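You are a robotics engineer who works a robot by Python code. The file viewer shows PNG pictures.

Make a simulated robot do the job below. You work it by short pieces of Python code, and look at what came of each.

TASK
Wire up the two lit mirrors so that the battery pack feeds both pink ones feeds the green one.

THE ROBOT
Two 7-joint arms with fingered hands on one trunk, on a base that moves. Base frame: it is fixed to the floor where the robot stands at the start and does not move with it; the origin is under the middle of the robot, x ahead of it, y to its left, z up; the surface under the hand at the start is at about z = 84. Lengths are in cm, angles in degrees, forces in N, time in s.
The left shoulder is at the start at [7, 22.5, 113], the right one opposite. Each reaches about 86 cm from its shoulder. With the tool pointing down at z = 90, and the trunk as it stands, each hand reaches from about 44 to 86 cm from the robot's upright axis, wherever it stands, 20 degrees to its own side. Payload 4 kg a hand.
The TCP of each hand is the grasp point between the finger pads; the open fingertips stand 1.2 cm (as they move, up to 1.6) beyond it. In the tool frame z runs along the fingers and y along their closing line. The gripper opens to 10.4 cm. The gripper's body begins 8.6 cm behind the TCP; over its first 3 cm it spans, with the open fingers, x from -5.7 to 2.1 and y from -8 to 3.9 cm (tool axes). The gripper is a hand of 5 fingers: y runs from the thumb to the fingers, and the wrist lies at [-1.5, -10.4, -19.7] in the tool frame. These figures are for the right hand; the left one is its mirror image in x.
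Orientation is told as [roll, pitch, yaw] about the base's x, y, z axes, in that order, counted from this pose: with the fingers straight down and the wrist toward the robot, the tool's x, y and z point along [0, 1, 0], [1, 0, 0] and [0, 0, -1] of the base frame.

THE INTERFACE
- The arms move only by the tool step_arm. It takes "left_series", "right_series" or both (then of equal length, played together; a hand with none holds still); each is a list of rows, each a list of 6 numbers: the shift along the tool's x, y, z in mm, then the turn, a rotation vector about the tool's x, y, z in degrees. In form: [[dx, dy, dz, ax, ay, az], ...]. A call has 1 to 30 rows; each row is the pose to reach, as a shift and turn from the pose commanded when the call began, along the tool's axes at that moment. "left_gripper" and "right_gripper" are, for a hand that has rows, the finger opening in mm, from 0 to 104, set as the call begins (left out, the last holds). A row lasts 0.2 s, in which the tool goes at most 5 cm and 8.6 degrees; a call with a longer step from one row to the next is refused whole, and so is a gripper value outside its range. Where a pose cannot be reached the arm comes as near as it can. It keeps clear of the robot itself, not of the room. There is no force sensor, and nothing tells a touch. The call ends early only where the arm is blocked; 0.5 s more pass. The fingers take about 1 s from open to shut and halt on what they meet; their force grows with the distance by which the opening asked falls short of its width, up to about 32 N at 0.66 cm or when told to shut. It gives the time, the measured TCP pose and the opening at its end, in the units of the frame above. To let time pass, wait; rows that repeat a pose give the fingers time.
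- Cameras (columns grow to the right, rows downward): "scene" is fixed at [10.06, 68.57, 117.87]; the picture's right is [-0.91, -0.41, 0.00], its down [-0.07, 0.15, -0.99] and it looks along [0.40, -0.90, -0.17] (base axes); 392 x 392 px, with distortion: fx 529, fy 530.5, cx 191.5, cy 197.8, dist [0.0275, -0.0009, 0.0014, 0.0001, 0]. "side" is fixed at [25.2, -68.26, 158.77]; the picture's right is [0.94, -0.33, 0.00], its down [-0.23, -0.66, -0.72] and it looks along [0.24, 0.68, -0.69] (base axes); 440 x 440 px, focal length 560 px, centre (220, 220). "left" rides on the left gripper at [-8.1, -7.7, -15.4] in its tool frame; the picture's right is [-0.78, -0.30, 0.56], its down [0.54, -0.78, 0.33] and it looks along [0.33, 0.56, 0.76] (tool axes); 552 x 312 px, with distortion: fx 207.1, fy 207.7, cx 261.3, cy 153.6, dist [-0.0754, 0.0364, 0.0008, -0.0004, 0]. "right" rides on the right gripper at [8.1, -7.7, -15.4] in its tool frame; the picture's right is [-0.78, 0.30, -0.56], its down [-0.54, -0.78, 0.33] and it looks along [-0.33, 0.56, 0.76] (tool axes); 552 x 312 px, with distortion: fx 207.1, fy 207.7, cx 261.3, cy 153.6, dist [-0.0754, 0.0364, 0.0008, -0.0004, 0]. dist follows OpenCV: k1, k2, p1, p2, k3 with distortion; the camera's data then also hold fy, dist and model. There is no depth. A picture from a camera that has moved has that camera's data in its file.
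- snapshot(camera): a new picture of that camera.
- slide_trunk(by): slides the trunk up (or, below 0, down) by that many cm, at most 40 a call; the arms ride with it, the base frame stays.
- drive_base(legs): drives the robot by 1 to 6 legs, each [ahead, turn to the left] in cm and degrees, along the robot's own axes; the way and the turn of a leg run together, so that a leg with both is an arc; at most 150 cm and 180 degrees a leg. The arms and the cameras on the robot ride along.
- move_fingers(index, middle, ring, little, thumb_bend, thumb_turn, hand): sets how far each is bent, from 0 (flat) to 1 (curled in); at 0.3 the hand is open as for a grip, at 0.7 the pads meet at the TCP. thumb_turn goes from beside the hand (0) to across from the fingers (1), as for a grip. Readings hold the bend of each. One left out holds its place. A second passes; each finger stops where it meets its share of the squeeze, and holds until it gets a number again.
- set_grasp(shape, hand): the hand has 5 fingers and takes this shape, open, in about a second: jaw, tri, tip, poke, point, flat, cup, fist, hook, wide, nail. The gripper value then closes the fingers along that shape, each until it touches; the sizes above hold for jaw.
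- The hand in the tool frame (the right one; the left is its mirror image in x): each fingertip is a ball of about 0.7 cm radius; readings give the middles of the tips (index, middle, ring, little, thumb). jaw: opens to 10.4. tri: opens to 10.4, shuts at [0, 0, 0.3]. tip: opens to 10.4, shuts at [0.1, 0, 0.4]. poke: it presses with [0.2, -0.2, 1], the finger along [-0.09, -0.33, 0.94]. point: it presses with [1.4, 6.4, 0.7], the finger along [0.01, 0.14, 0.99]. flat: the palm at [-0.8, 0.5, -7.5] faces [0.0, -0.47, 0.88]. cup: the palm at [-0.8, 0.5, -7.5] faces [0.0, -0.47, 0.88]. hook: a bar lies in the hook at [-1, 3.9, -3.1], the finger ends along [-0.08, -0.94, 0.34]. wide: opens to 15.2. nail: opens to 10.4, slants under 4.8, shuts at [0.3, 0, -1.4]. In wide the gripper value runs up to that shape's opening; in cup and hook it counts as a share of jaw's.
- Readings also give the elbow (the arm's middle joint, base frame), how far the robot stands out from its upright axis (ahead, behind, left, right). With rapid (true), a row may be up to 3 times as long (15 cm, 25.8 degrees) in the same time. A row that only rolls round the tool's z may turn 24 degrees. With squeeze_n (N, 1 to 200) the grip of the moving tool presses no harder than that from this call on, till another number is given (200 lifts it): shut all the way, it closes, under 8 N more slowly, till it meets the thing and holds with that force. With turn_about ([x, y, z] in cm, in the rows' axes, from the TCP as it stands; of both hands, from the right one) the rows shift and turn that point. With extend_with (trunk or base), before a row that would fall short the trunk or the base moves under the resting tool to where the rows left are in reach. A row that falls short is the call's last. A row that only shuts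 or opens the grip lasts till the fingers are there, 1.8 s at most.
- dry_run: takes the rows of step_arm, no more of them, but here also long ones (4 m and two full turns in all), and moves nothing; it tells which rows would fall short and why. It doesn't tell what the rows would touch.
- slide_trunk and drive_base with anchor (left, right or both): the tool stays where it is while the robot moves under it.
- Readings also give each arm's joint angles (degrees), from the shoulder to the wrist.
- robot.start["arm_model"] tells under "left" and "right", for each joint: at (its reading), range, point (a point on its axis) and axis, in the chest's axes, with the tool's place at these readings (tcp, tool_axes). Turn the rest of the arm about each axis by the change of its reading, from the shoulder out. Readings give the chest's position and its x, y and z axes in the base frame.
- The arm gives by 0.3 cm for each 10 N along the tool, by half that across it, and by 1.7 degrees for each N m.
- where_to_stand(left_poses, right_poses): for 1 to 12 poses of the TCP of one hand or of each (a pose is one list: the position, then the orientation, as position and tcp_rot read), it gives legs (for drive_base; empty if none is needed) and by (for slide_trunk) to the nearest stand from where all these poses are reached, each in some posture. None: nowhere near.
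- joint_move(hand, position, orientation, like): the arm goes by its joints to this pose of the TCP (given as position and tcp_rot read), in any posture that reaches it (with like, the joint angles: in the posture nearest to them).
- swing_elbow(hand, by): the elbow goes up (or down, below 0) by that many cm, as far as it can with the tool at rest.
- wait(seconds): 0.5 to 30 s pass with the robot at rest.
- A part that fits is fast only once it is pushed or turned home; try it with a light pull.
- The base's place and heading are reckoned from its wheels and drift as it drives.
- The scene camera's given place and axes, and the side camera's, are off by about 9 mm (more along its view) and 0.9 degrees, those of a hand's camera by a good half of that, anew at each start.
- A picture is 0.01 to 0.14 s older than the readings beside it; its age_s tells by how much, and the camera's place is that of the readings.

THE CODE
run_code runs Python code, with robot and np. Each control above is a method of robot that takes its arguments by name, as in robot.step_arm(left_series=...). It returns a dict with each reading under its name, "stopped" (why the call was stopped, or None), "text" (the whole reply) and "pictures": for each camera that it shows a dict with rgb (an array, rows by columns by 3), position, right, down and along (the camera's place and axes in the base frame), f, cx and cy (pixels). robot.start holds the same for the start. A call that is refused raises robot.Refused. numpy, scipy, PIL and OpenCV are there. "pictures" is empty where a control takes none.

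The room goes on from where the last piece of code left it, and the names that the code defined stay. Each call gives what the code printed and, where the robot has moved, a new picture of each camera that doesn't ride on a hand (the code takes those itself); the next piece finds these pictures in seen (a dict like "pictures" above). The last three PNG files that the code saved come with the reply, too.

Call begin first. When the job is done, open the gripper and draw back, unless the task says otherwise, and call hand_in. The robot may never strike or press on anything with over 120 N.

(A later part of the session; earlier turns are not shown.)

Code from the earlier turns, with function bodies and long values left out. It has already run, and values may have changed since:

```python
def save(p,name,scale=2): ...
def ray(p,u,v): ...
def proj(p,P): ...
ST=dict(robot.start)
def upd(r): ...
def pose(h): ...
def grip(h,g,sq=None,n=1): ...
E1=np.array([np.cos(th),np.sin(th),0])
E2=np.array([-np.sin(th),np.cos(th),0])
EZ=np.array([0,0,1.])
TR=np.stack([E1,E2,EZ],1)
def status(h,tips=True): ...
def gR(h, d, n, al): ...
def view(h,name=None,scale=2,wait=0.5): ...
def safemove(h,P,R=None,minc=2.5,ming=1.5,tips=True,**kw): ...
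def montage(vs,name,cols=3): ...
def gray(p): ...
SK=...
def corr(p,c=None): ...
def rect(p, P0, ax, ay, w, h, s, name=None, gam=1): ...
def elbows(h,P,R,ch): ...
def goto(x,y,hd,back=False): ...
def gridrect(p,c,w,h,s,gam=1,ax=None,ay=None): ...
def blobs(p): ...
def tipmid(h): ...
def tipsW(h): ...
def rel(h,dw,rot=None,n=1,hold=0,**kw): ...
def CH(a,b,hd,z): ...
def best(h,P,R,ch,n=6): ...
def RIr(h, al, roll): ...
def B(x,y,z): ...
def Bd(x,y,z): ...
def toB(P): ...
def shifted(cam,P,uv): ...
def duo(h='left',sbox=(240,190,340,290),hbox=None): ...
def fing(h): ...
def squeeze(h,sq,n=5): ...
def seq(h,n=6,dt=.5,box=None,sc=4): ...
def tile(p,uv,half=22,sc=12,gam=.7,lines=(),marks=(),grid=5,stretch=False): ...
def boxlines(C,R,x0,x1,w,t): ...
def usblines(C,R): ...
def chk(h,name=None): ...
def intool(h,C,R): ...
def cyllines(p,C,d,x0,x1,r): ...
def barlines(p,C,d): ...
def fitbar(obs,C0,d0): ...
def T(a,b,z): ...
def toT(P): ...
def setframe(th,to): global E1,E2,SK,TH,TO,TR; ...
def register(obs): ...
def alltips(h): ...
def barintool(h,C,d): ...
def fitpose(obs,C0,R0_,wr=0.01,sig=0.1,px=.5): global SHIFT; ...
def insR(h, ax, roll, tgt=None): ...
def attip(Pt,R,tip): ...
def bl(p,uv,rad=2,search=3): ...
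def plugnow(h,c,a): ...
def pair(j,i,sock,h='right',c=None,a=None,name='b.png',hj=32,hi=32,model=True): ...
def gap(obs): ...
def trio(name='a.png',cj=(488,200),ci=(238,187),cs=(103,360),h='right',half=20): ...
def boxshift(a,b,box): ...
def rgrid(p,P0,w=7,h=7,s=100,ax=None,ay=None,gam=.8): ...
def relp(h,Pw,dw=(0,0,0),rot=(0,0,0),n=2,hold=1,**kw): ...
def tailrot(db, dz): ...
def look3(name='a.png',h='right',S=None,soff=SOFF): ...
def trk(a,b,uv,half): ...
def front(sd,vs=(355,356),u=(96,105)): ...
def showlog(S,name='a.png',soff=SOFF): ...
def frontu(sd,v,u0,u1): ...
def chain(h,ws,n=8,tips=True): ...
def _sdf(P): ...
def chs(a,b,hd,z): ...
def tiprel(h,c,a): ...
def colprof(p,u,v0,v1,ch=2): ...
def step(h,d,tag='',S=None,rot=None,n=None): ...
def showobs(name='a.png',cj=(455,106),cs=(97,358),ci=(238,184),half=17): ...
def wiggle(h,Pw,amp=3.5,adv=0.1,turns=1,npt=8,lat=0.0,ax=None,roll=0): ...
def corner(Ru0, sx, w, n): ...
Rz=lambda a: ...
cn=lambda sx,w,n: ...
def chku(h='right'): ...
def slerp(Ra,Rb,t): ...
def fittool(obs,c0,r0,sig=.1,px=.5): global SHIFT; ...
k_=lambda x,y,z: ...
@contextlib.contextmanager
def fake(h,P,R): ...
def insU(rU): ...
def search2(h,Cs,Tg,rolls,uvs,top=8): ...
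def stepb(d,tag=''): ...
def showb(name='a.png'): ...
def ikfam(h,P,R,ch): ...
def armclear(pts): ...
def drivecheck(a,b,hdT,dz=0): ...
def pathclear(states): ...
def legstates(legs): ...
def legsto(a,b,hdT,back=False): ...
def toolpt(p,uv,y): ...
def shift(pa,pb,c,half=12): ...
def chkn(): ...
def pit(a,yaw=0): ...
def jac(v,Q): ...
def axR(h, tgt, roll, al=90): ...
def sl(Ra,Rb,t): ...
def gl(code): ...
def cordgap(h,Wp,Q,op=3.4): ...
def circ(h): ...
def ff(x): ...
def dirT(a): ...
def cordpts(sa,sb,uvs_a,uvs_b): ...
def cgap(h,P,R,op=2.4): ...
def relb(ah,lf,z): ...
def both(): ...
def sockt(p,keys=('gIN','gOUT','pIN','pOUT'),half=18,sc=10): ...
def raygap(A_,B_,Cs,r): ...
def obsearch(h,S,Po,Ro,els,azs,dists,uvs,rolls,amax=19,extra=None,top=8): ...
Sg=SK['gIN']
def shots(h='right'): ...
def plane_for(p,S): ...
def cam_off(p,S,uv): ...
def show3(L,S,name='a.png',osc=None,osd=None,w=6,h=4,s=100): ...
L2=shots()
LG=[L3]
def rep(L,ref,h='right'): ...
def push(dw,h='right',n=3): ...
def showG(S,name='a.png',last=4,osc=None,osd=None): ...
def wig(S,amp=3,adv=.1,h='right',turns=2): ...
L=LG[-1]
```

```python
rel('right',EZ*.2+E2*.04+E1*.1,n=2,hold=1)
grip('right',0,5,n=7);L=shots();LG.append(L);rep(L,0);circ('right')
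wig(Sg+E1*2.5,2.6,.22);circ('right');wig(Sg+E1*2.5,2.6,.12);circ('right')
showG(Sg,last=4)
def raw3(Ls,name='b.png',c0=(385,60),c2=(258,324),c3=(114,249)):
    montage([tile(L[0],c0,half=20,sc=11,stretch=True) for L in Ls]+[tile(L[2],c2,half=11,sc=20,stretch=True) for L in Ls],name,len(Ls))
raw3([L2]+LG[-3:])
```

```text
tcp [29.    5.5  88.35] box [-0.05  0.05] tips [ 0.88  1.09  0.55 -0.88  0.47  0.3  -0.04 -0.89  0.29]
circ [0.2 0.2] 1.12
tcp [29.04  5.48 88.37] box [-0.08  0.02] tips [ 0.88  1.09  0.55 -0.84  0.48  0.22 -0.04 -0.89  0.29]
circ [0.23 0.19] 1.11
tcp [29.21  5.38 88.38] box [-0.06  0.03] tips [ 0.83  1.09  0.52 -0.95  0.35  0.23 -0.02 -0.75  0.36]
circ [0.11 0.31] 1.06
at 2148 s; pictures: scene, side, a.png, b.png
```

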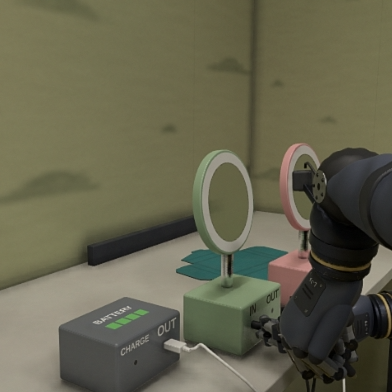

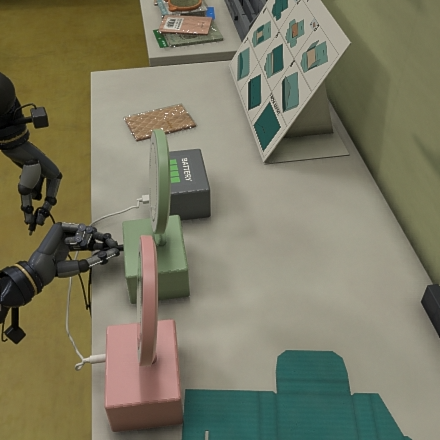

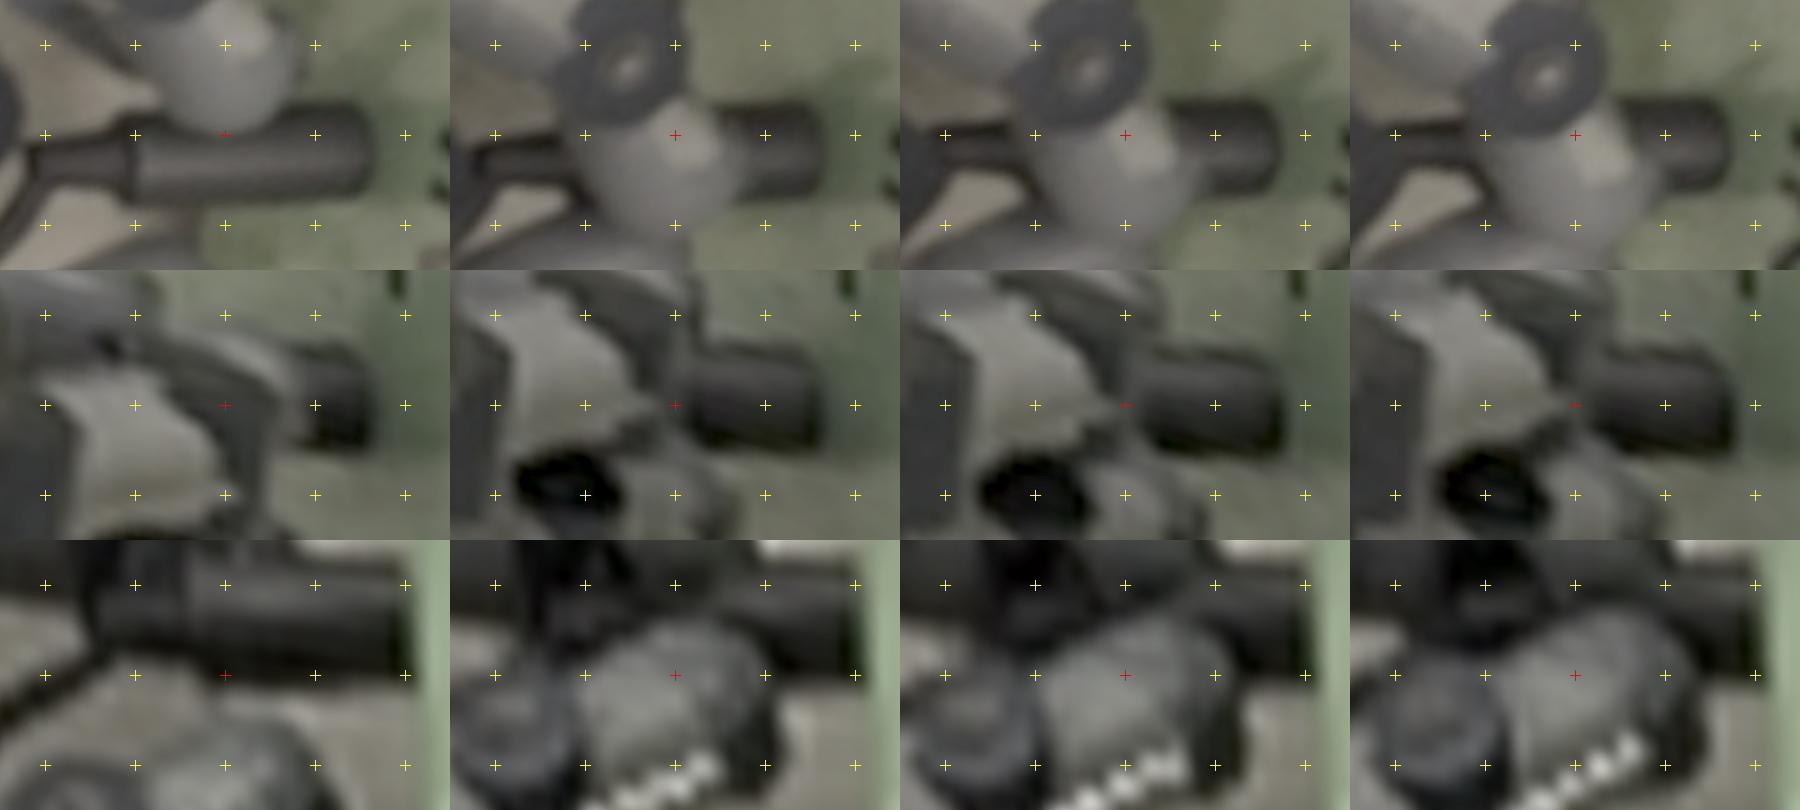

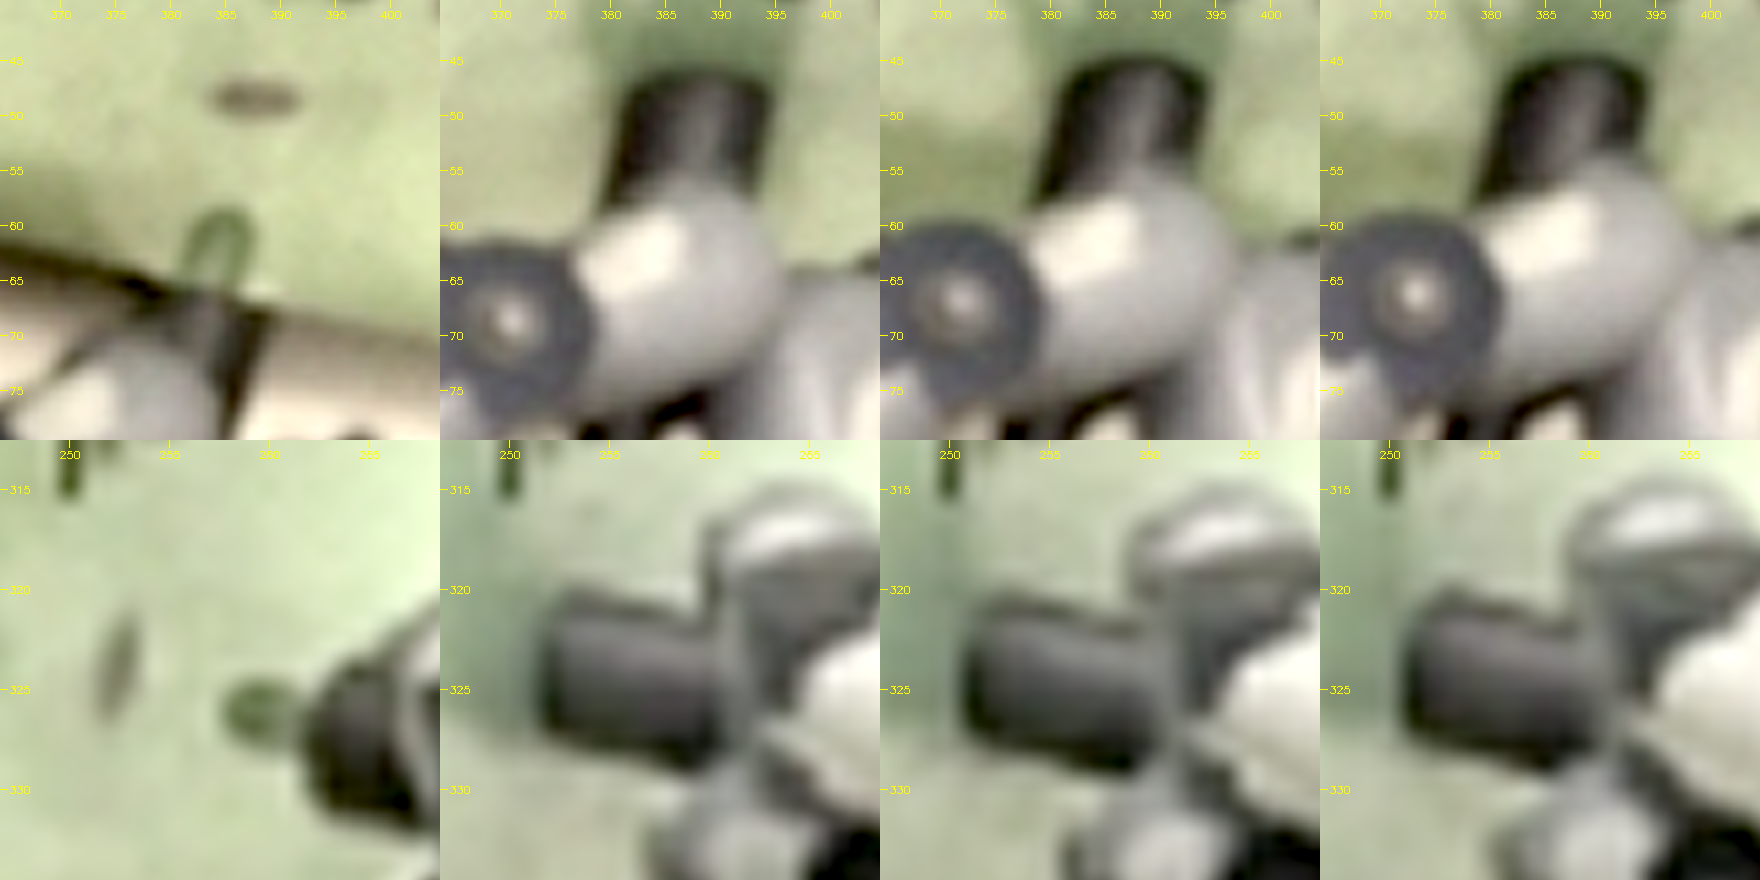

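```python
ref=LG[-1]
def plugmove(L,ref,c0=(387,47),c2=(252,324)): print('plug shift obs',trk(ref[0],L[0],c0,(8,4)),'ref',trk(ref[0],L[0],(460,62),10),'scene',trk(ref[2],L[2],c2,(3,5)))
push(-E1*.15,n=2);plugmove(LG[-1],ref)
push(-E1*.12,n=2);plugmove(LG[-1],ref)
push(E1*.3,n=3);plugmove(LG[-1],ref)
raw3(LG[-4:])
```

```text
tcp [29.13  5.4  88.26] box [-0.07  0.04] tips [ 0.83  1.09  0.52 -0.95  0.35  0.23 -0.02 -0.75  0.36]
plug shift obs [-0.09  0.38] ref [-0.21  0.25] scene [0.05 0.06]
tcp [29.17  5.49 88.31] box [-0.07  0.04] tips [ 0.83  1.09  0.52 -0.95  0.35  0.23 -0.02 -0.75  0.36]
plug shift obs [-0.57  0.41] ref [-0.18  0.37] scene [-0.07  0.12]
tcp [29.22  5.48 88.31] box [-0.08  0.04] tips [ 0.83  1.09  0.52 -0.95  0.35  0.23 -0.02 -0.75  0.36]
plug shift obs [-0.53  0.08] ref [-0.22  0.07] scene [-0.12  0.14]
at 2152 s; pictures: scene, side, b.png
```

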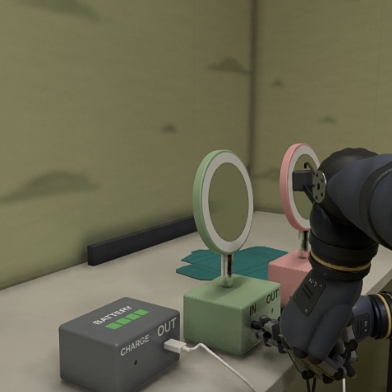

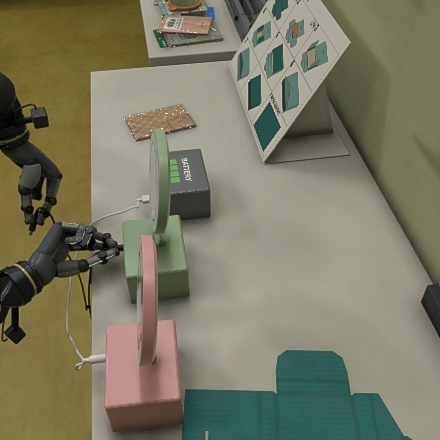

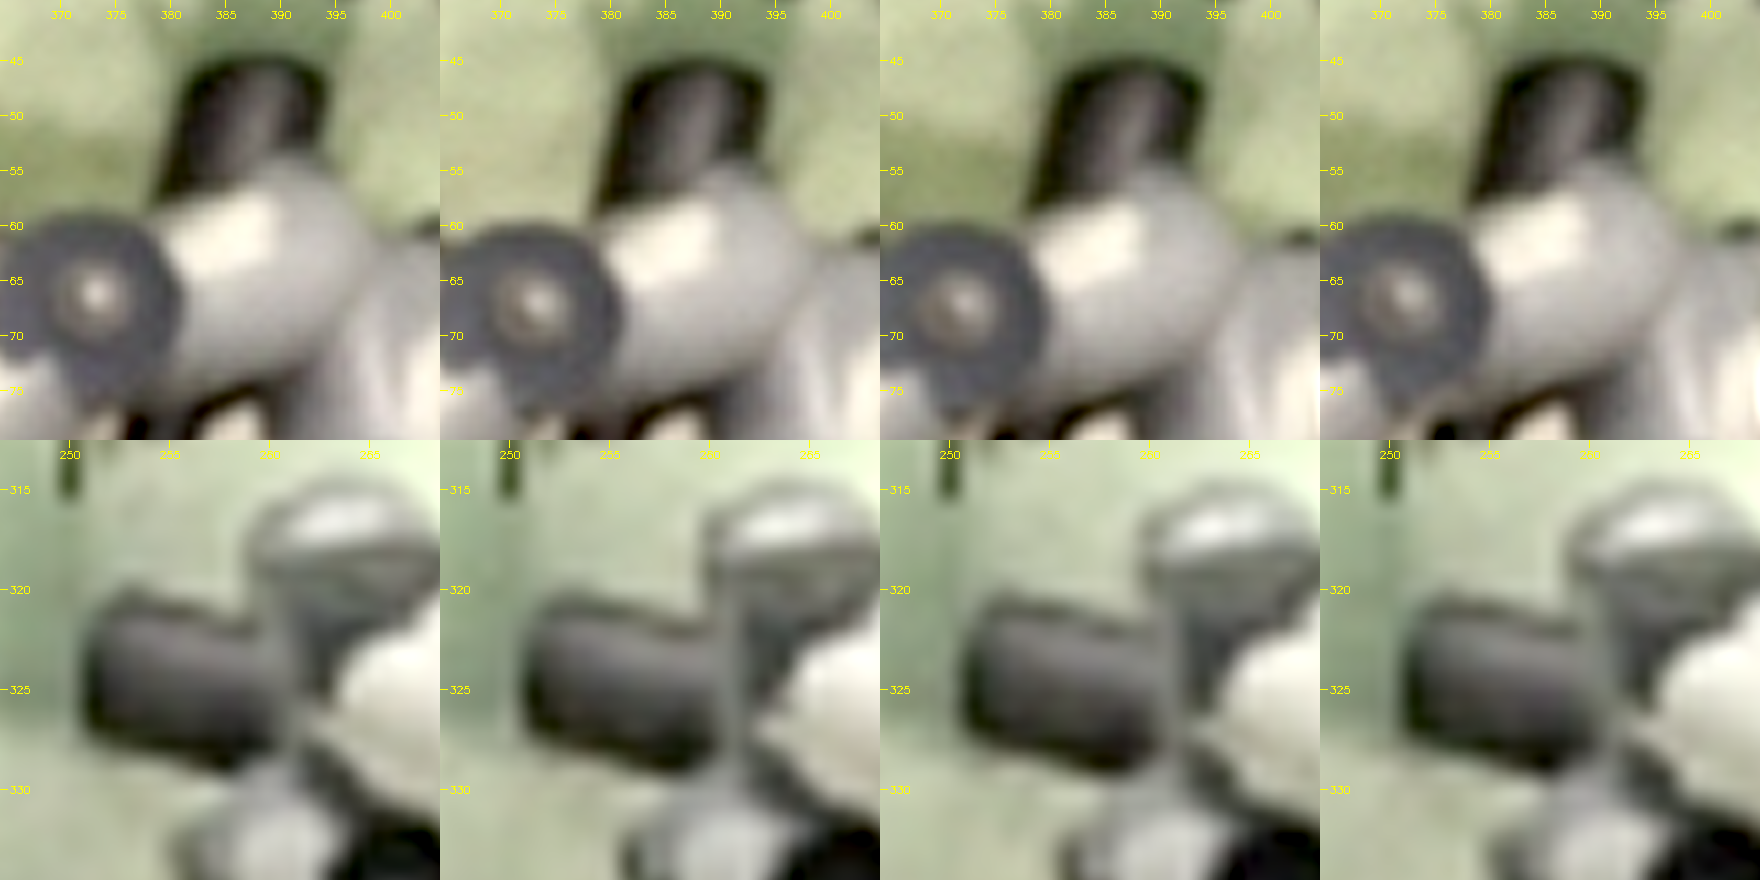

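```python
rel('right',-E1*.15,n=2,hold=1)
grip('right',9,5,n=3);grip('right',18,5,n=2);grip('right',36,5,n=3)
rel('right',-E1*1.0+EZ*3.2,n=5)
rel('right',-E1*6+EZ*2-E2*1.5,n=6,hold=1)
L=shots();LG.append(L);rep(L,0);fing('left');save(L[0],'c.png',2)
montage([tile(L[0],proj(corr(L[0]),Sg-E1*1.2)[0],half=24,sc=13,lines=barlines(L[0],Sg-E1*1.3,E1)),tile(L[2],(260,325),half=24,sc=13),tile(L[3],(112,250),half=24,sc=13)],'b.png',3)
```

```text
tcp [22.07  4.1  93.6 ] box [-0.05  0.01] tips [ 0.82  2.56  0.41 -0.91  2.49  0.39  0.01 -2.61  0.26]
op 0.01 [-1.0, 0.52, 0.45] [0.91, 0.93, 0.45] [-0.02, -1.12, 0.3] [0.69, 0.68, 0.99, 1.0, 0.69, 1.0]
at 2160 s; pictures: scene, side, c.png, b.png
```

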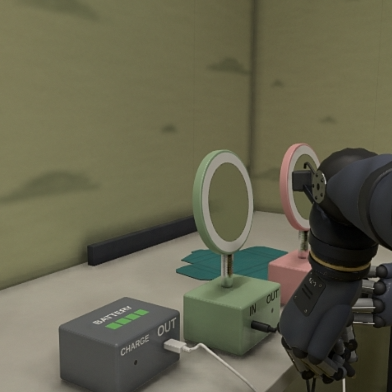

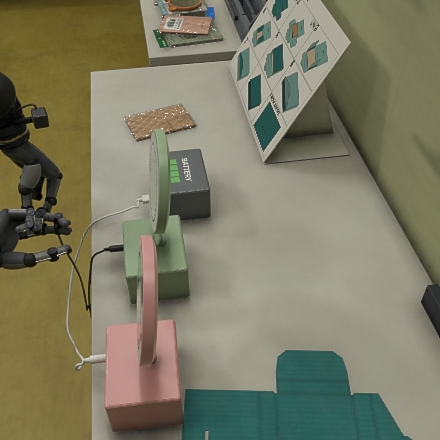

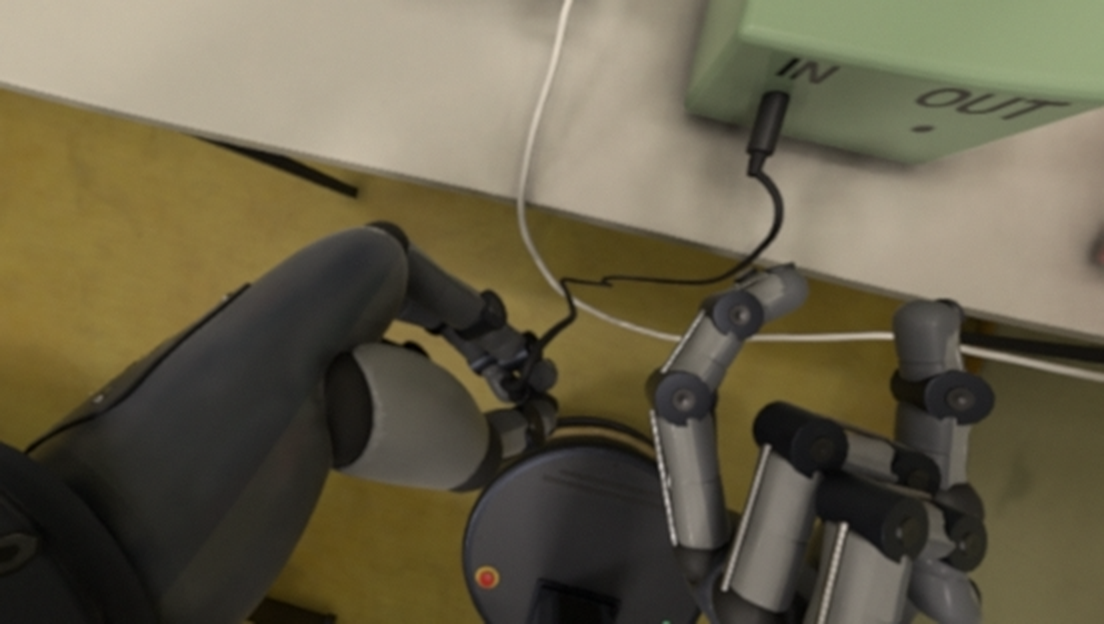

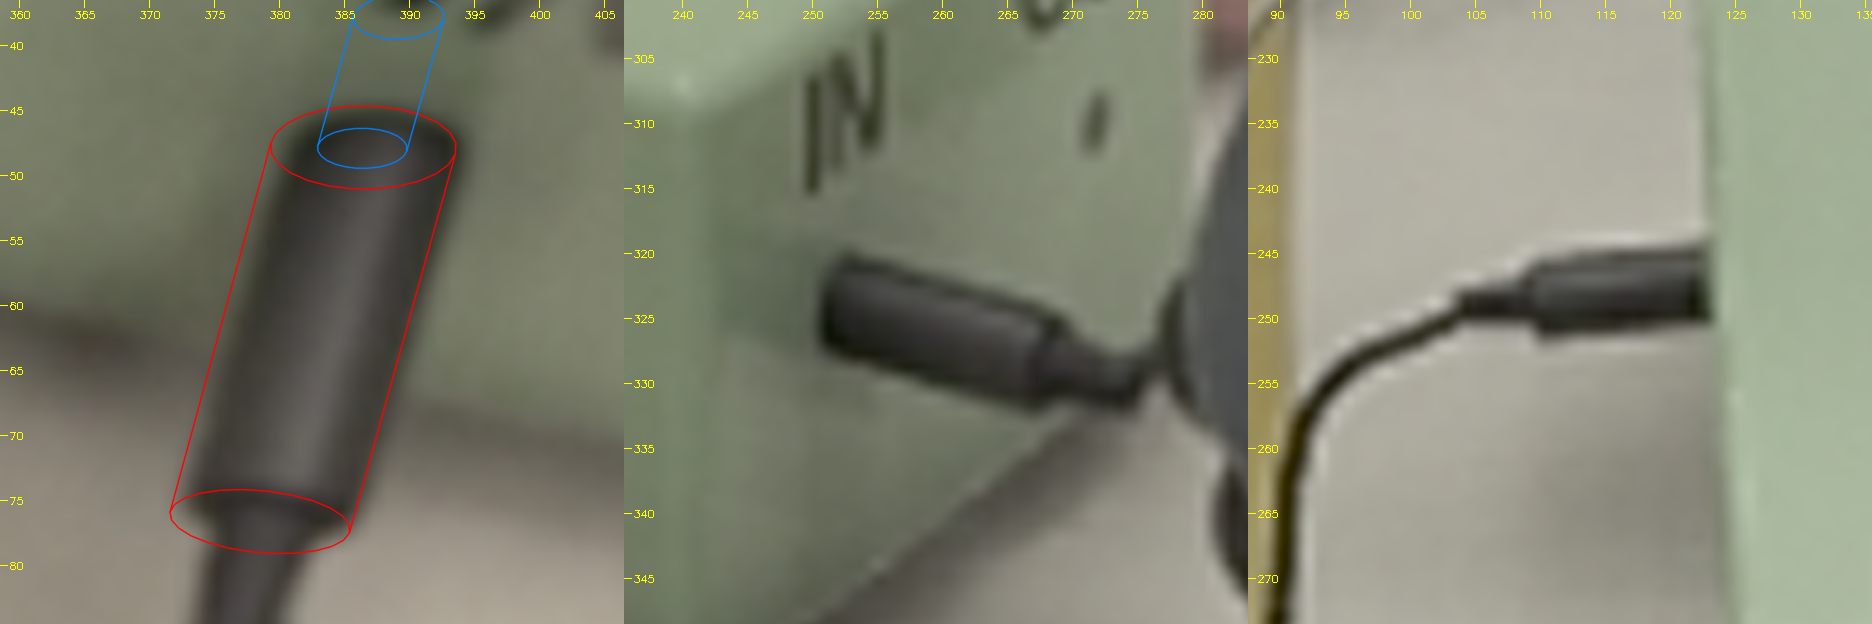

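```python
Sp=SK['pOUT']+E1*.1;Rp_=axR('left',E1,180,92)
print('top');rt=obsearch('right',Sp,Sp-E1*3.2,Rp_,(55,65),(20,45),(20,24),[(140,60),(80,115),(140,230)],range(-180,180,30),amax=40,top=6)
print('side');rs=obsearch('right',Sp,Sp-E1*3.2,Rp_,(4,12),(60,72),(20,24),[(140,60),(80,115),(140,230)],range(-180,180,30),amax=40,top=6)
```

```text
top
94 89
0 (20, 65, 20, (140, 60), -30) [ 28. -36.  92.] [-16.  11.  -3.] (np.float64(9.3), 9, np.float64(3.1), (5.6, 'pdisc', 'kn1'), (35, [82, 47, -78, 89, 59, -80, 26], [-4.0, -53.0, 110.0]))
1 (20, 65, 20, (140, 60), 0) [ 21. -35.  90.] [ -4.  16. -27.] (np.float64(7.2), 9, np.float64(3.1), (4.7, 'table', 'itip'), (27, [77, 51, -75, 98, 63, -88, 58], [-6.0, -55.0, 109.0]))
2 (20, 65, 20, (140, 60), 30) [ 16. -31.  88.] [  5.  25. -51.] (np.float64(3.9), 9, np.float64(3.1), (6.4, 'table', 'index'), (24, [73, 53, -73, 107, 69, -91, 92], [-7.0, -56.0, 108.0]))
3 (20, 65, 20, (80, 115), -180) [ 26. -10.  96.] [-40.  38. 139.] (np.float64(6.7), 9, np.float64(3.1), (5.0, 'pbox', 'itip'), (42, [79, 28, -71, 89, 88, -73, -119], [2.0, -44.0, 108.0]))
4 (20, 65, 20, (80, 115), -30) [ 32. -35.  94.] [-17.  -6.  -1.] (np.float64(9.7), 9, np.float64(3.1), (3.9, 'pdisc', 'kn1'), (47, [80, 49, -77, 94, 47, -68, 33], [-5.0, -54.0, 110.0]))
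5 (20, 65, 20, (80, 115), 0) [ 25. -37.  92.] [ -5.  -1. -29.] (np.float64(8.3), 9, np.float64(3.1), (6.4, 'table', 'ttip'), (31, [74, 53, -73, 103, 45, -84, 63], [-7.0, -55.0, 108.0]))
side
82 79
0 (20, 12, 60, (140, 60), -150) [ 24. -23. 102.] [-112.   22.  102.] (np.float64(3.1), 9, np.float64(2.4), (7.1, 'pdisc', 'ttip'), (42, [59, 65, -75, 102, 7, 33, -54], [-14.0, -59.0, 106.0]))
1 (20, 12, 60, (140, 60), -60) [ 37. -33.  93.] [-45. -39.  66.] (np.float64(11.0), 9, np.float64(2.4), (5.4, 'pdisc', 'index'), (71, [59, 53, -68, 73, -7, 28, 45], [-9.0, -56.0, 103.0]))
2 (20, 12, 60, (140, 60), 90) [ 16. -25.  80.] [85. 40. -6.] (np.float64(4.7), 9, np.float64(2.4), (3.6, 'table', 'kn1'), (55, [17, 45, -27, 86, 109, -55, 45], [-19.0, -53.0, 91.0]))
3 (20, 12, 60, (80, 115), -120) [ 25. -25. 102.] [-96.  -4. 116.] (np.float64(6.5), 9, np.float64(2.4), (5.1, 'pdisc', 'ttip'), (55, [50, 57, -55, 89, -10, 51, -8], [-12.0, -57.0, 102.0]))
4 (20, 12, 60, (80, 115), -60) [ 35. -32.  97.] [-56. -52.  81.] (np.float64(11.0), 9, np.float64(2.4), (3.4, 'pdisc', 'index'), (67, [52, 50, -56, 69, 3, 42, 35], [-9.0, -55.0, 100.0]))
5 (20, 12, 60, (80, 115), -30) [ 37. -34.  91.] [ -5. -58.  31.] (np.float64(11.0), 9, np.float64(2.4), (3.7, 'table', 'wrist'), (62, [51, 49, -61, 64, 7, 34, 57], [-9.0, -54.0, 100.0]))
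at 2160 s; pictures: none, as the robot has not moved
```

```python
oTR=rt[1][5:7];Pr_,Rr_=pose('right')
Wr=[(T(13,-12,100),Rr_),(T(14,-34,101),sl(Rr_,oTR[1],.55)),(T(16,-44,98),oTR[1])]
chain('right',Wr)
Pl_,Rl_=pose('left');Rdn=gR('left',-EZ,-dirT(-90),85)
Wl=[(T(13,16,98),Rdn),(T(11,12,108),sl(Rdn,Rp_,.5)),(T(8,-4,113),Rp_),(T(8,-20,104),Rp_),(T(14,-22.4,92),Rp_),(Sp-E1*7+EZ*.6,Rp_)]
with fake('right',*Wr[-1]): chain('left',Wl)
for Pq,_ in Wl: print(np.linalg.norm(Pq-T(25,4,85)).round(1))
```

```text
right [ 13. -12. 100.] [-87.   0.  80.] 0 err 0.0 (9.7, 'gbox', 'ttip') og 6.8 [ 20.  36. -43. 141.   2. -44. -50.] [-16. -49.  88.]
  right [ 14. -34. 101.] [-36. -12.  17.] 75 err 2.59 (15.7, 'pbox', 'itip') og 24.1 [  29.  -14.   11.  142.   -9. -108.  -60.] [-10. -23.  86.]
  right [ 16. -44.  98.] [ -4.  16. -27.] 62 err 0.0 (14.2, 'table', 'itip') og 29.0 [  63.  -18.   44.  106.  -54. -114.  -48.] [  1. -21. 100.]
fake 0.002046258816917016 [  54.   55.  -28.  106.   57. -111.   39.]
  left [13. 16. 98.] [  5.   0. -13.] 62 err 0.0 (8.8, 'table', 'index') og 36.5 [ 95.  63. -86. 129.  61. -83.  65.] [-12.  43. 115.]
  left [ 11.  12. 108.] [ 47. -18. -58.] 58 err 3.22 (17.4, 'table', 'itip') og 36.6 [ 128.   60. -112.  143.   42.  -69.   43.] [-14.  42. 124.]
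  left [  8.  -4. 113.] [  88.    0. -103.] 58 err 6.11 (22.6, 'gdisc', 'itip') og 25.3 [ 156.   11. -146.  143.   -8.  -61.   73.] [-14.  19. 143.]
  left [  8. -20. 104.] [  88.    0. -103.] 0 err 4.68 (22.9, 'pbox', 'itip') og 13.4 [ 139.  -22. -130.  131.   13.  -87.   71.] [ -7.   0. 135.]
  left [ 14. -22.  92.] [  88.    0. -103.] 0 err 0.0 (12.2, 'table', 'itip') og 13.3 [ 108.  -22. -143.  111.   -4.  -87.   63.] [  1.   1. 121.]
  left [ 21. -22.  89.] [  88.    0. -103.] 0 err 0.0 (4.6, 'table', 'itip') og 16.9 [ 100.  -16. -146.   96.  -13.  -76.   62.] [  3.   5. 117.]
21.4
28.1
33.7
35.0
29.4
26.8
at 2160 s; pictures: none, as the robot has not moved
```

```python
Wr=[(T(18,-10,102),Rr_),(T(20,-30,103),sl(Rr_,oTR[1],.5)),(T(20,-43,98),oTR[1])]
chain('right',Wr)
Wl=[(T(15,14,100),Rdn),(T(13,0,112),Rdn),(T(10,-18,108),Rdn),(T(12,-22,98),sl(Rdn,Rp_,.5)),(T(16,-22.4,91),Rp_),(Sp-E1*7+EZ*.6,Rp_)]
with fake('right',*Wr[-1]): chain('left',Wl)
print(ST['right_joint angles'],ST['left_joint angles'])
```

```text
right [ 18. -10. 102.] [-87.   0.  80.] 0 err 0.0 (9.2, 'gbox', 'ttip') og 6.7 [ 31.  32. -45. 132.   9. -45. -52.] [-12. -47.  89.]
  right [ 20. -30. 103.] [-41. -14.  23.] 69 err 0.0 (10.1, 'pdisc', 'itip') og 20.3 [ 36.  21. -15. 132.  10. -99. -21.] [ -8. -42.  89.]
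  right [ 20. -43.  98.] [ -4.  16. -27.] 69 err 0.0 (9.7, 'pdisc', 'index') og 34.3 [  55.   45.  -25.   97.   47. -114.   33.] [ -7. -53. 101.]
fake 0.0020927094592340673 [  58.   49.  -31.   97.   51. -111.   36.]
  left [ 15.  14. 100.] [  5.   0. -13.] 62 err 0.0 (8.8, 'table', 'index') og 34.2 [ 97.  57. -86. 124.  63. -85.  65.] [-10.  41. 116.]
  left [ 13.  -0. 112.] [  5.   0. -13.] 0 err 0.0 (16.3, 'gdisc', 'index') og 25.0 [ 111.   30.  -79.  113.   78. -101.   77.] [ -1.  30. 124.]
  left [ 10. -18. 108.] [  5.   0. -13.] 0 err 0.0 (17.0, 'pdisc', 'index') og 11.6 [ 111.   -0.  -83.   97.   75. -102.   92.] [  2.  13. 125.]
  left [ 12. -22.  98.] [ 47. -18. -58.] 58 err 0.0 (15.7, 'pbox', 'itip') og 9.0 [ 113.  -16. -113.  107.   41.  -91.   79.] [  1.   3. 125.]
  left [ 16. -22.  91.] [  88.    0. -103.] 58 err 0.0 (10.1, 'table', 'itip') og 10.0 [ 107.  -22. -145.  107.   -5.  -84.   65.] [  1.   1. 121.]
  left [ 21. -22.  89.] [  88.    0. -103.] 0 err 0.0 (4.6, 'table', 'itip') og 16.4 [ 100.  -16. -146.   96.  -13.  -76.   62.] [  3.   5. 117.]
[28.1, 6.7, -52.8, 104.9, -10.9, -34.9, -52.8] [82.3, 57.5, -84.0, 104.6, 85.1, -76.9, 95.5]
at 2160 s; pictures: none, as the robot has not moved
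```

```python
safemove('right',*Wr[0],minc=4,step=2.5,g=14)
upd(robot.swing_elbow(hand='right',by=12));status('right')
for Pq,Rq in Wr[1:]:
    if safemove('right',Pq,Rq,minc=4,step=2.5,ang=7) is None: break
status('right')
for Pq,Rq in Wl[:2]:
    if safemove('left',Pq,Rq,minc=4,step=1.5,ang=5) is None: break
status('left');pl=view('left','b.png');fing('left')
```

```text
moved right err 0.26 0.0
right P [ 11.4  -15.23 101.86] T [ 18.19 -10.2  101.94] rpy [-86.5, 0.6, 80.2] op 1.27 q [59.2, 44.8, -76.0, 132.0, -9.1, -44.5, -12.7] elb [-21.69, -50.63, 101.24] [(12.8, 'pdisc', 'ttip'), (13.7, 'pbox', 'ttip'), (15.5, 'pstem', 'ttip')]
moved right err 0.29 0.2
moved right err 0.5 0.6
right P [  5.57 -47.88  97.54] T [ 20.02 -43.31  97.62] rpy [-3.6, 16.2, -27.0] op 1.27 q [61.5, 52.7, -38.3, 97.2, 56.8, -106.0, 38.6] elb [-24.73, -53.88, 104.81] [(12.6, 'table', 'itip'), (13.5, 'pdisc', 'cam'), (19.3, 'pbox', 'index')]
moved left err 0.24 0.4
moved left err 0.12 0.1
left P [  8.68  -4.12 111.81] T [ 12.99  -0.01 111.89] rpy [5.1, -0.1, -13.3] op 0.01 q [111.3, 30.4, -79.5, 113.0, 77.6, -101.0, 76.8] elb [1.38, 27.93, 124.51] [(18.2, 'gdisc', 'index'), (19.5, 'pdisc', 'index'), (25.5, 'gstem', 'index')]
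op 0.01 [-1.0, 0.52, 0.45] [0.9, 0.87, 0.49] [-0.02, -1.12, 0.3] [0.69, 0.68, 0.99, 1.0, 0.69, 1.0]
at 2174 s; pictures: scene, side, b.png
```

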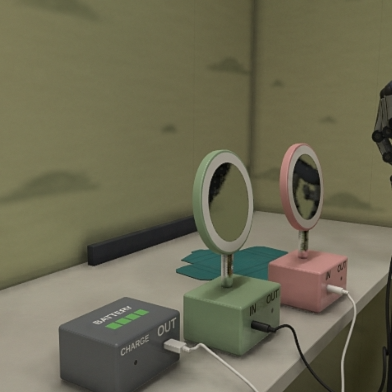

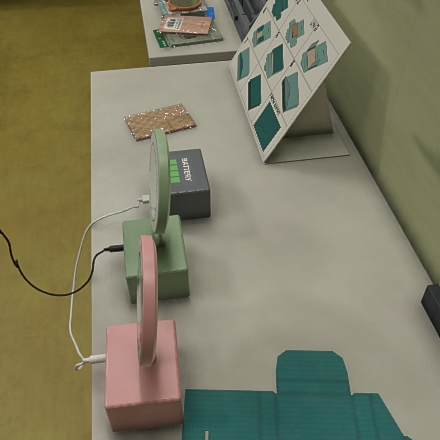

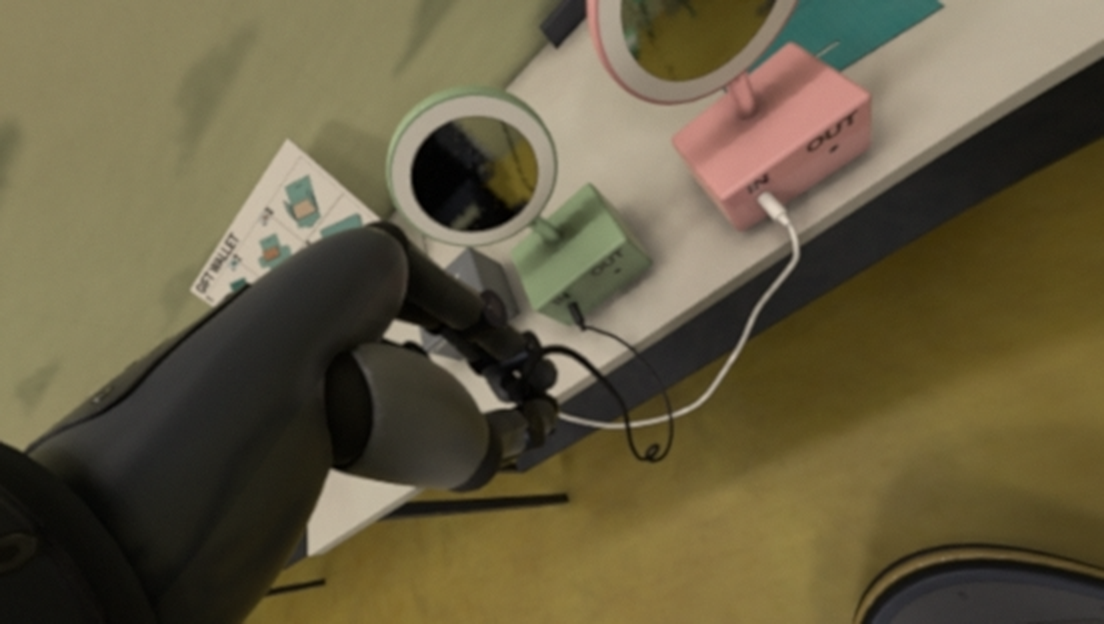

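```python
for Pq,Rq in Wl[2:4]:
    if safemove('left',Pq,Rq,minc=4,step=1.5,ang=5) is None: break
status('left')
upd(robot.swing_elbow(hand='left',by=-12));status('left')
safemove('left',*Wl[4],minc=4,step=1.5,ang=5);status('left')
upd(robot.swing_elbow(hand='left',by=-10));status('left')
pl=view('left','b.png');fing('left');pr=view('right','c.png',wait=0)
```

```text
moved left err 0.13 0.1
moved left err 0.26 0.4
left P [  2.77 -25.43  98.11] T [ 12.14 -22.11  98.19] rpy [46.3, -17.8, -57.9] op 0.01 q [95.1, -10.5, -100.5, 106.4, 25.8, -102.8, 61.4] elb [1.34, 4.58, 115.29] [(16.1, 'pbox', 'itip'), (17.7, 'table', 'itip'), (18.4, 'pdisc', 'ring')]
left P [  2.72 -25.42  98.06] T [ 12.09 -22.11  98.14] rpy [46.2, -17.8, -57.9] op 0.01 q [73.5, -9.0, -86.8, 106.4, 3.8, -108.5, 38.9] elb [0.46, 5.76, 104.17] [(16.2, 'pbox', 'itip'), (17.7, 'table', 'itip'), (18.4, 'pdisc', 'ring')]
moved left err 0.24 0.4
left P [  6.5  -26.37  90.96] T [ 15.99 -22.17  91.04] rpy [87.8, 0.0, -103.6] op 0.01 q [74.8, 6.7, -113.2, 107.8, -27.8, -70.2, 19.6] elb [2.89, 14.67, 103.55] [(10.1, 'table', 'ttip'), (11.1, 'pbox', 'ttip'), (15.5, 'pstem', 'ttip')]
left P [  6.46 -26.38  90.98] T [ 15.95 -22.18  91.06] rpy [88.2, 0.1, -103.5] op 0.01 q [55.8, 11.4, -94.9, 107.7, -33.9, -59.9, 0.4] elb [-0.92, 18.08, 94.28] [(10.1, 'table', 'ttip'), (11.1, 'pbox', 'ttip'), (15.5, 'pstem', 'ttip')]
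op 0.01 [-1.0, 0.52, 0.45] [0.9, 0.87, 0.49] [-0.02, -1.12, 0.3] [0.69, 0.68, 0.99, 1.0, 0.69, 1.0]
at 2186 s; pictures: scene, side, b.png, c.png
```

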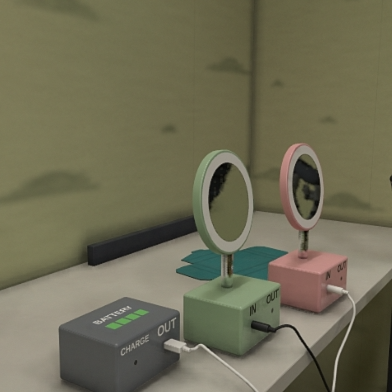

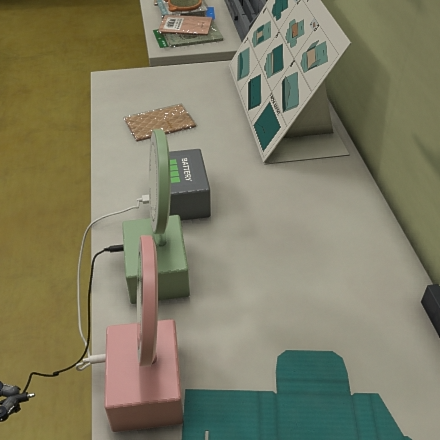

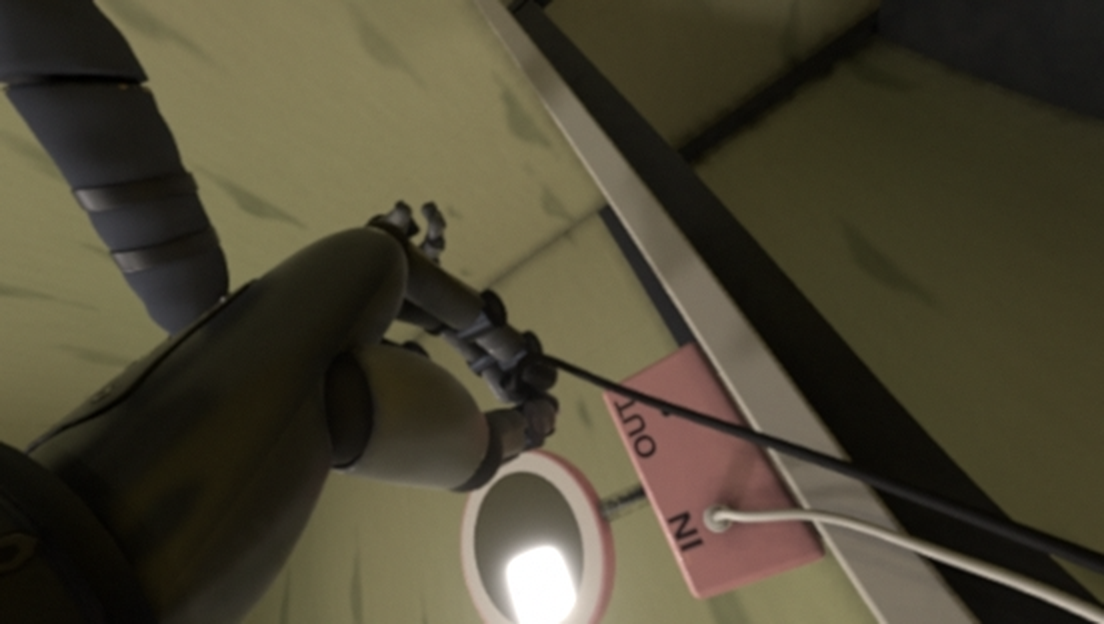

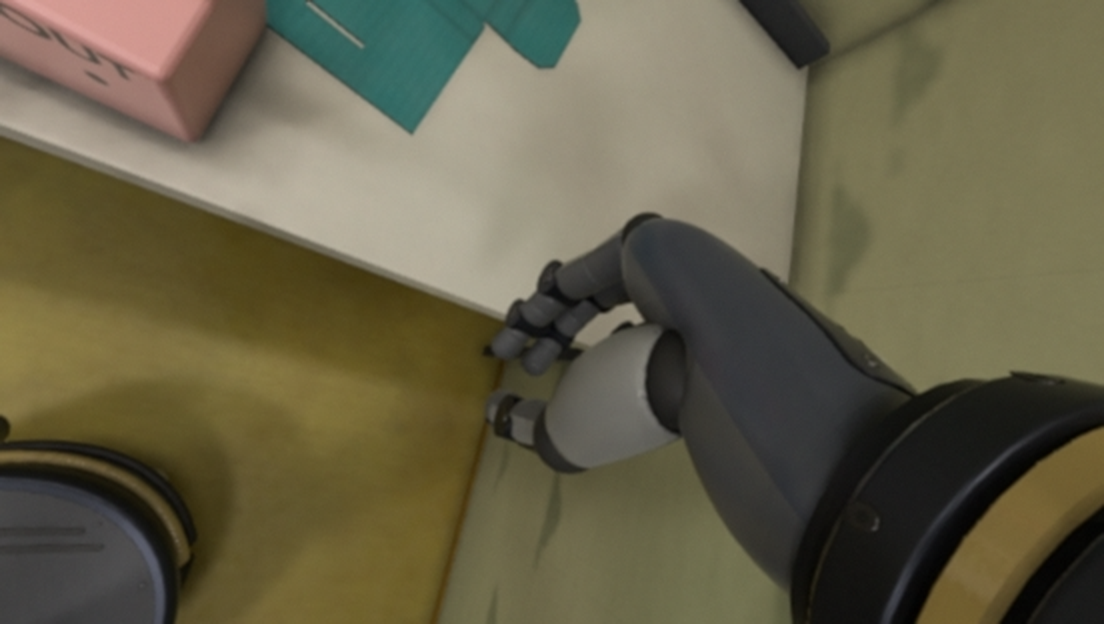

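```python
safemove('left',Sp-E1*5.4+EZ*.3,Rp_,minc=2.5,step=1.2);status('left')
safemove('right',oTR[0]+EZ*.5,oTR[1],minc=3.5,step=1.5);status('right')
M1=shots('left');save(M1[0],'c.png',2)
montage([tile(M1[0],proj(corr(M1[0]),Sp-E1*2.5)[0],half=36,sc=9,marks=[Sp]),tile(M1[2],(352,281),half=27,sc=12),tile(M1[3],(85,385),half=36,sc=9)],'b.png',3)
```

```text
moved left err 0.19 0.4
left P [ 13.27 -28.2   88.02] T [ 22.99 -22.39  88.1 ] rpy [87.7, -0.2, -103.5] op 0.01 q [56.6, 10.0, -92.9, 92.8, -37.2, -47.7, 8.7] elb [-0.77, 17.2, 94.93] [(3.5, 'table', 'ttip'), (4.1, 'pbox', 'ttip'), (9.0, 'pstem', 'ttip')]
moved right err 0.15 0.5
right P [  8.84 -39.95  90.16] T [ 21.38 -34.84  90.24] rpy [-4.3, 16.5, -27.6] op 1.27 q [57.3, 42.6, -44.6, 97.9, 48.2, -103.5, 47.9] elb [-21.19, -49.97, 100.71] [(5.1, 'table', 'itip'), (8.9, 'pbox', 'index'), (9.0, 'pdisc', 'cam')]
at 2190 s; pictures: scene, side, c.png, b.png
```

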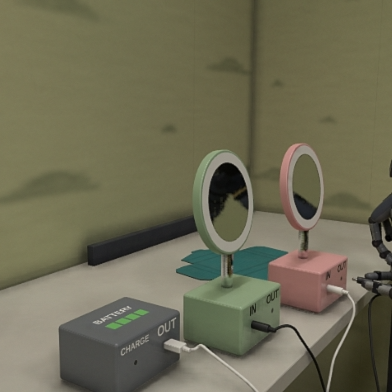

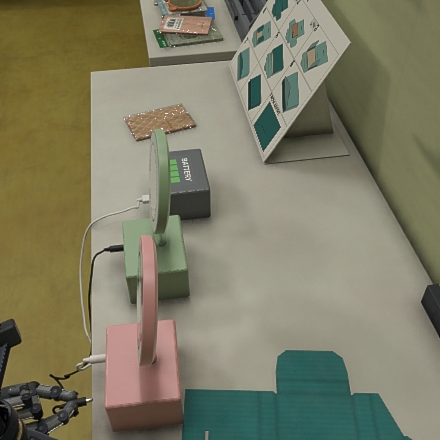

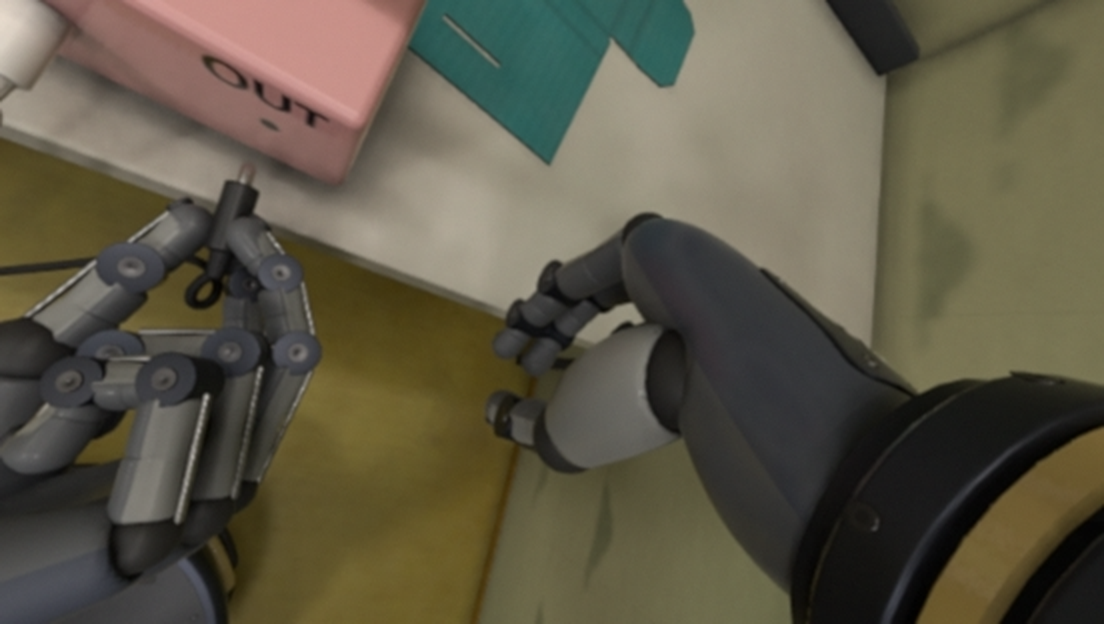

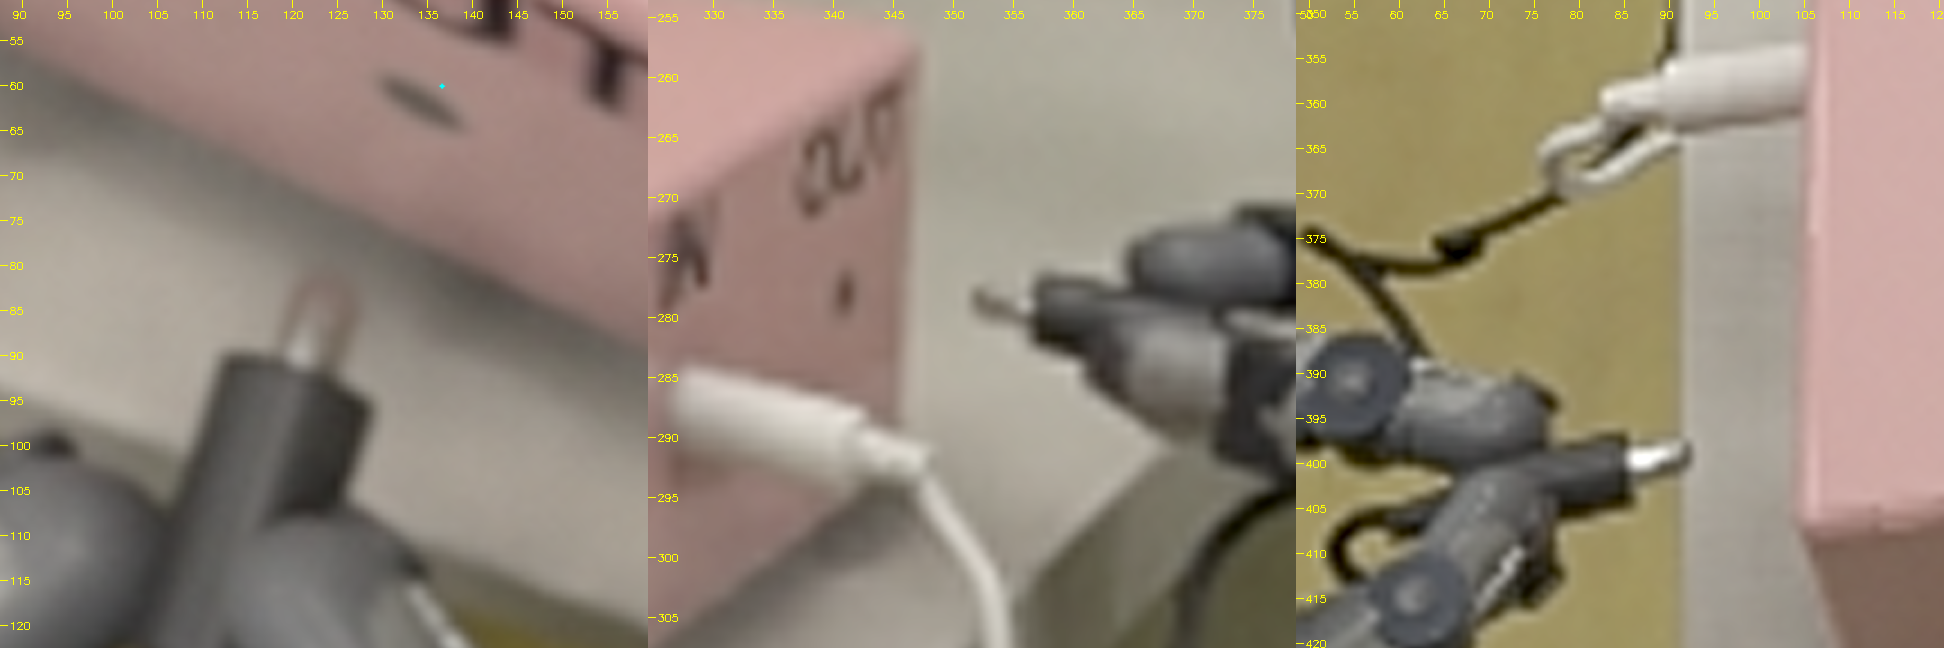

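```python
OOB=cam_off(corr(M1[0]),Sp,(134.3,62));OSCp=cam_off(M1[2],Sp,(340.9,277.8))
o_,w_=ray(M1[3],97,358.8);Qw=o_+w_*((Sp[2]+.7-o_[2])/w_[2]);Wp_=SK['pIN']+E1*.1-E1*1.55;OSDp=Qw-Wp_;print(OOB@TR,OSCp@TR,OSDp@TR)
def plane_for(p,S):
    w=S-np.array(p['position']);ay=np.cross(E1,w);ay/=np.linalg.norm(ay);return ay*(1 if ay@(-E2-.3*EZ)>0 else -1)
def tri3(L,S,w=7,h=4,s=85,c=2.5,gam=.7):
    return [rgrid(L[0],S+OOB-E1*c,w,h,s,ax=E1,ay=plane_for(L[0],S),gam=gam),rgrid(L[2],S+OSCp-E1*c,w,h,s,ax=E1,ay=-EZ,gam=gam),rgrid(L[3],S+OSDp-E1*c,w,h,s,gam=gam)]
print(plane_for(M1[0],Sp)@TR,[((Sp-np.array(p['position']))/np.linalg.norm(Sp-np.array(p['position'])))@TR for p in (M1[0],M1[2],M1[3])])
montage(tri3(M1,Sp,c=3,w=8,s=75)+[rgrid(M1[0],Sp+OOB-E1*3+E2*6.42,8,4,75),rgrid(M1[2],Sp+OSCp-E1*3+E2*6.42,8,4,75,ax=E1,ay=-EZ),rgrid(M1[3],Sp+OSDp-E1*3+E2*6.42,8,4,75)],'a.png',3)
```

```text
[-0.21  0.1  -0.07] [ 4.51  2.   -0.76] [4.07 2.9  0.62]
[ 0.   -0.99 -0.15] [array([ 0.38,  0.14, -0.91]), array([ 0.3 , -0.91, -0.29]), array([-0.19,  0.45, -0.87])]
at 2190 s; pictures: a.png
```

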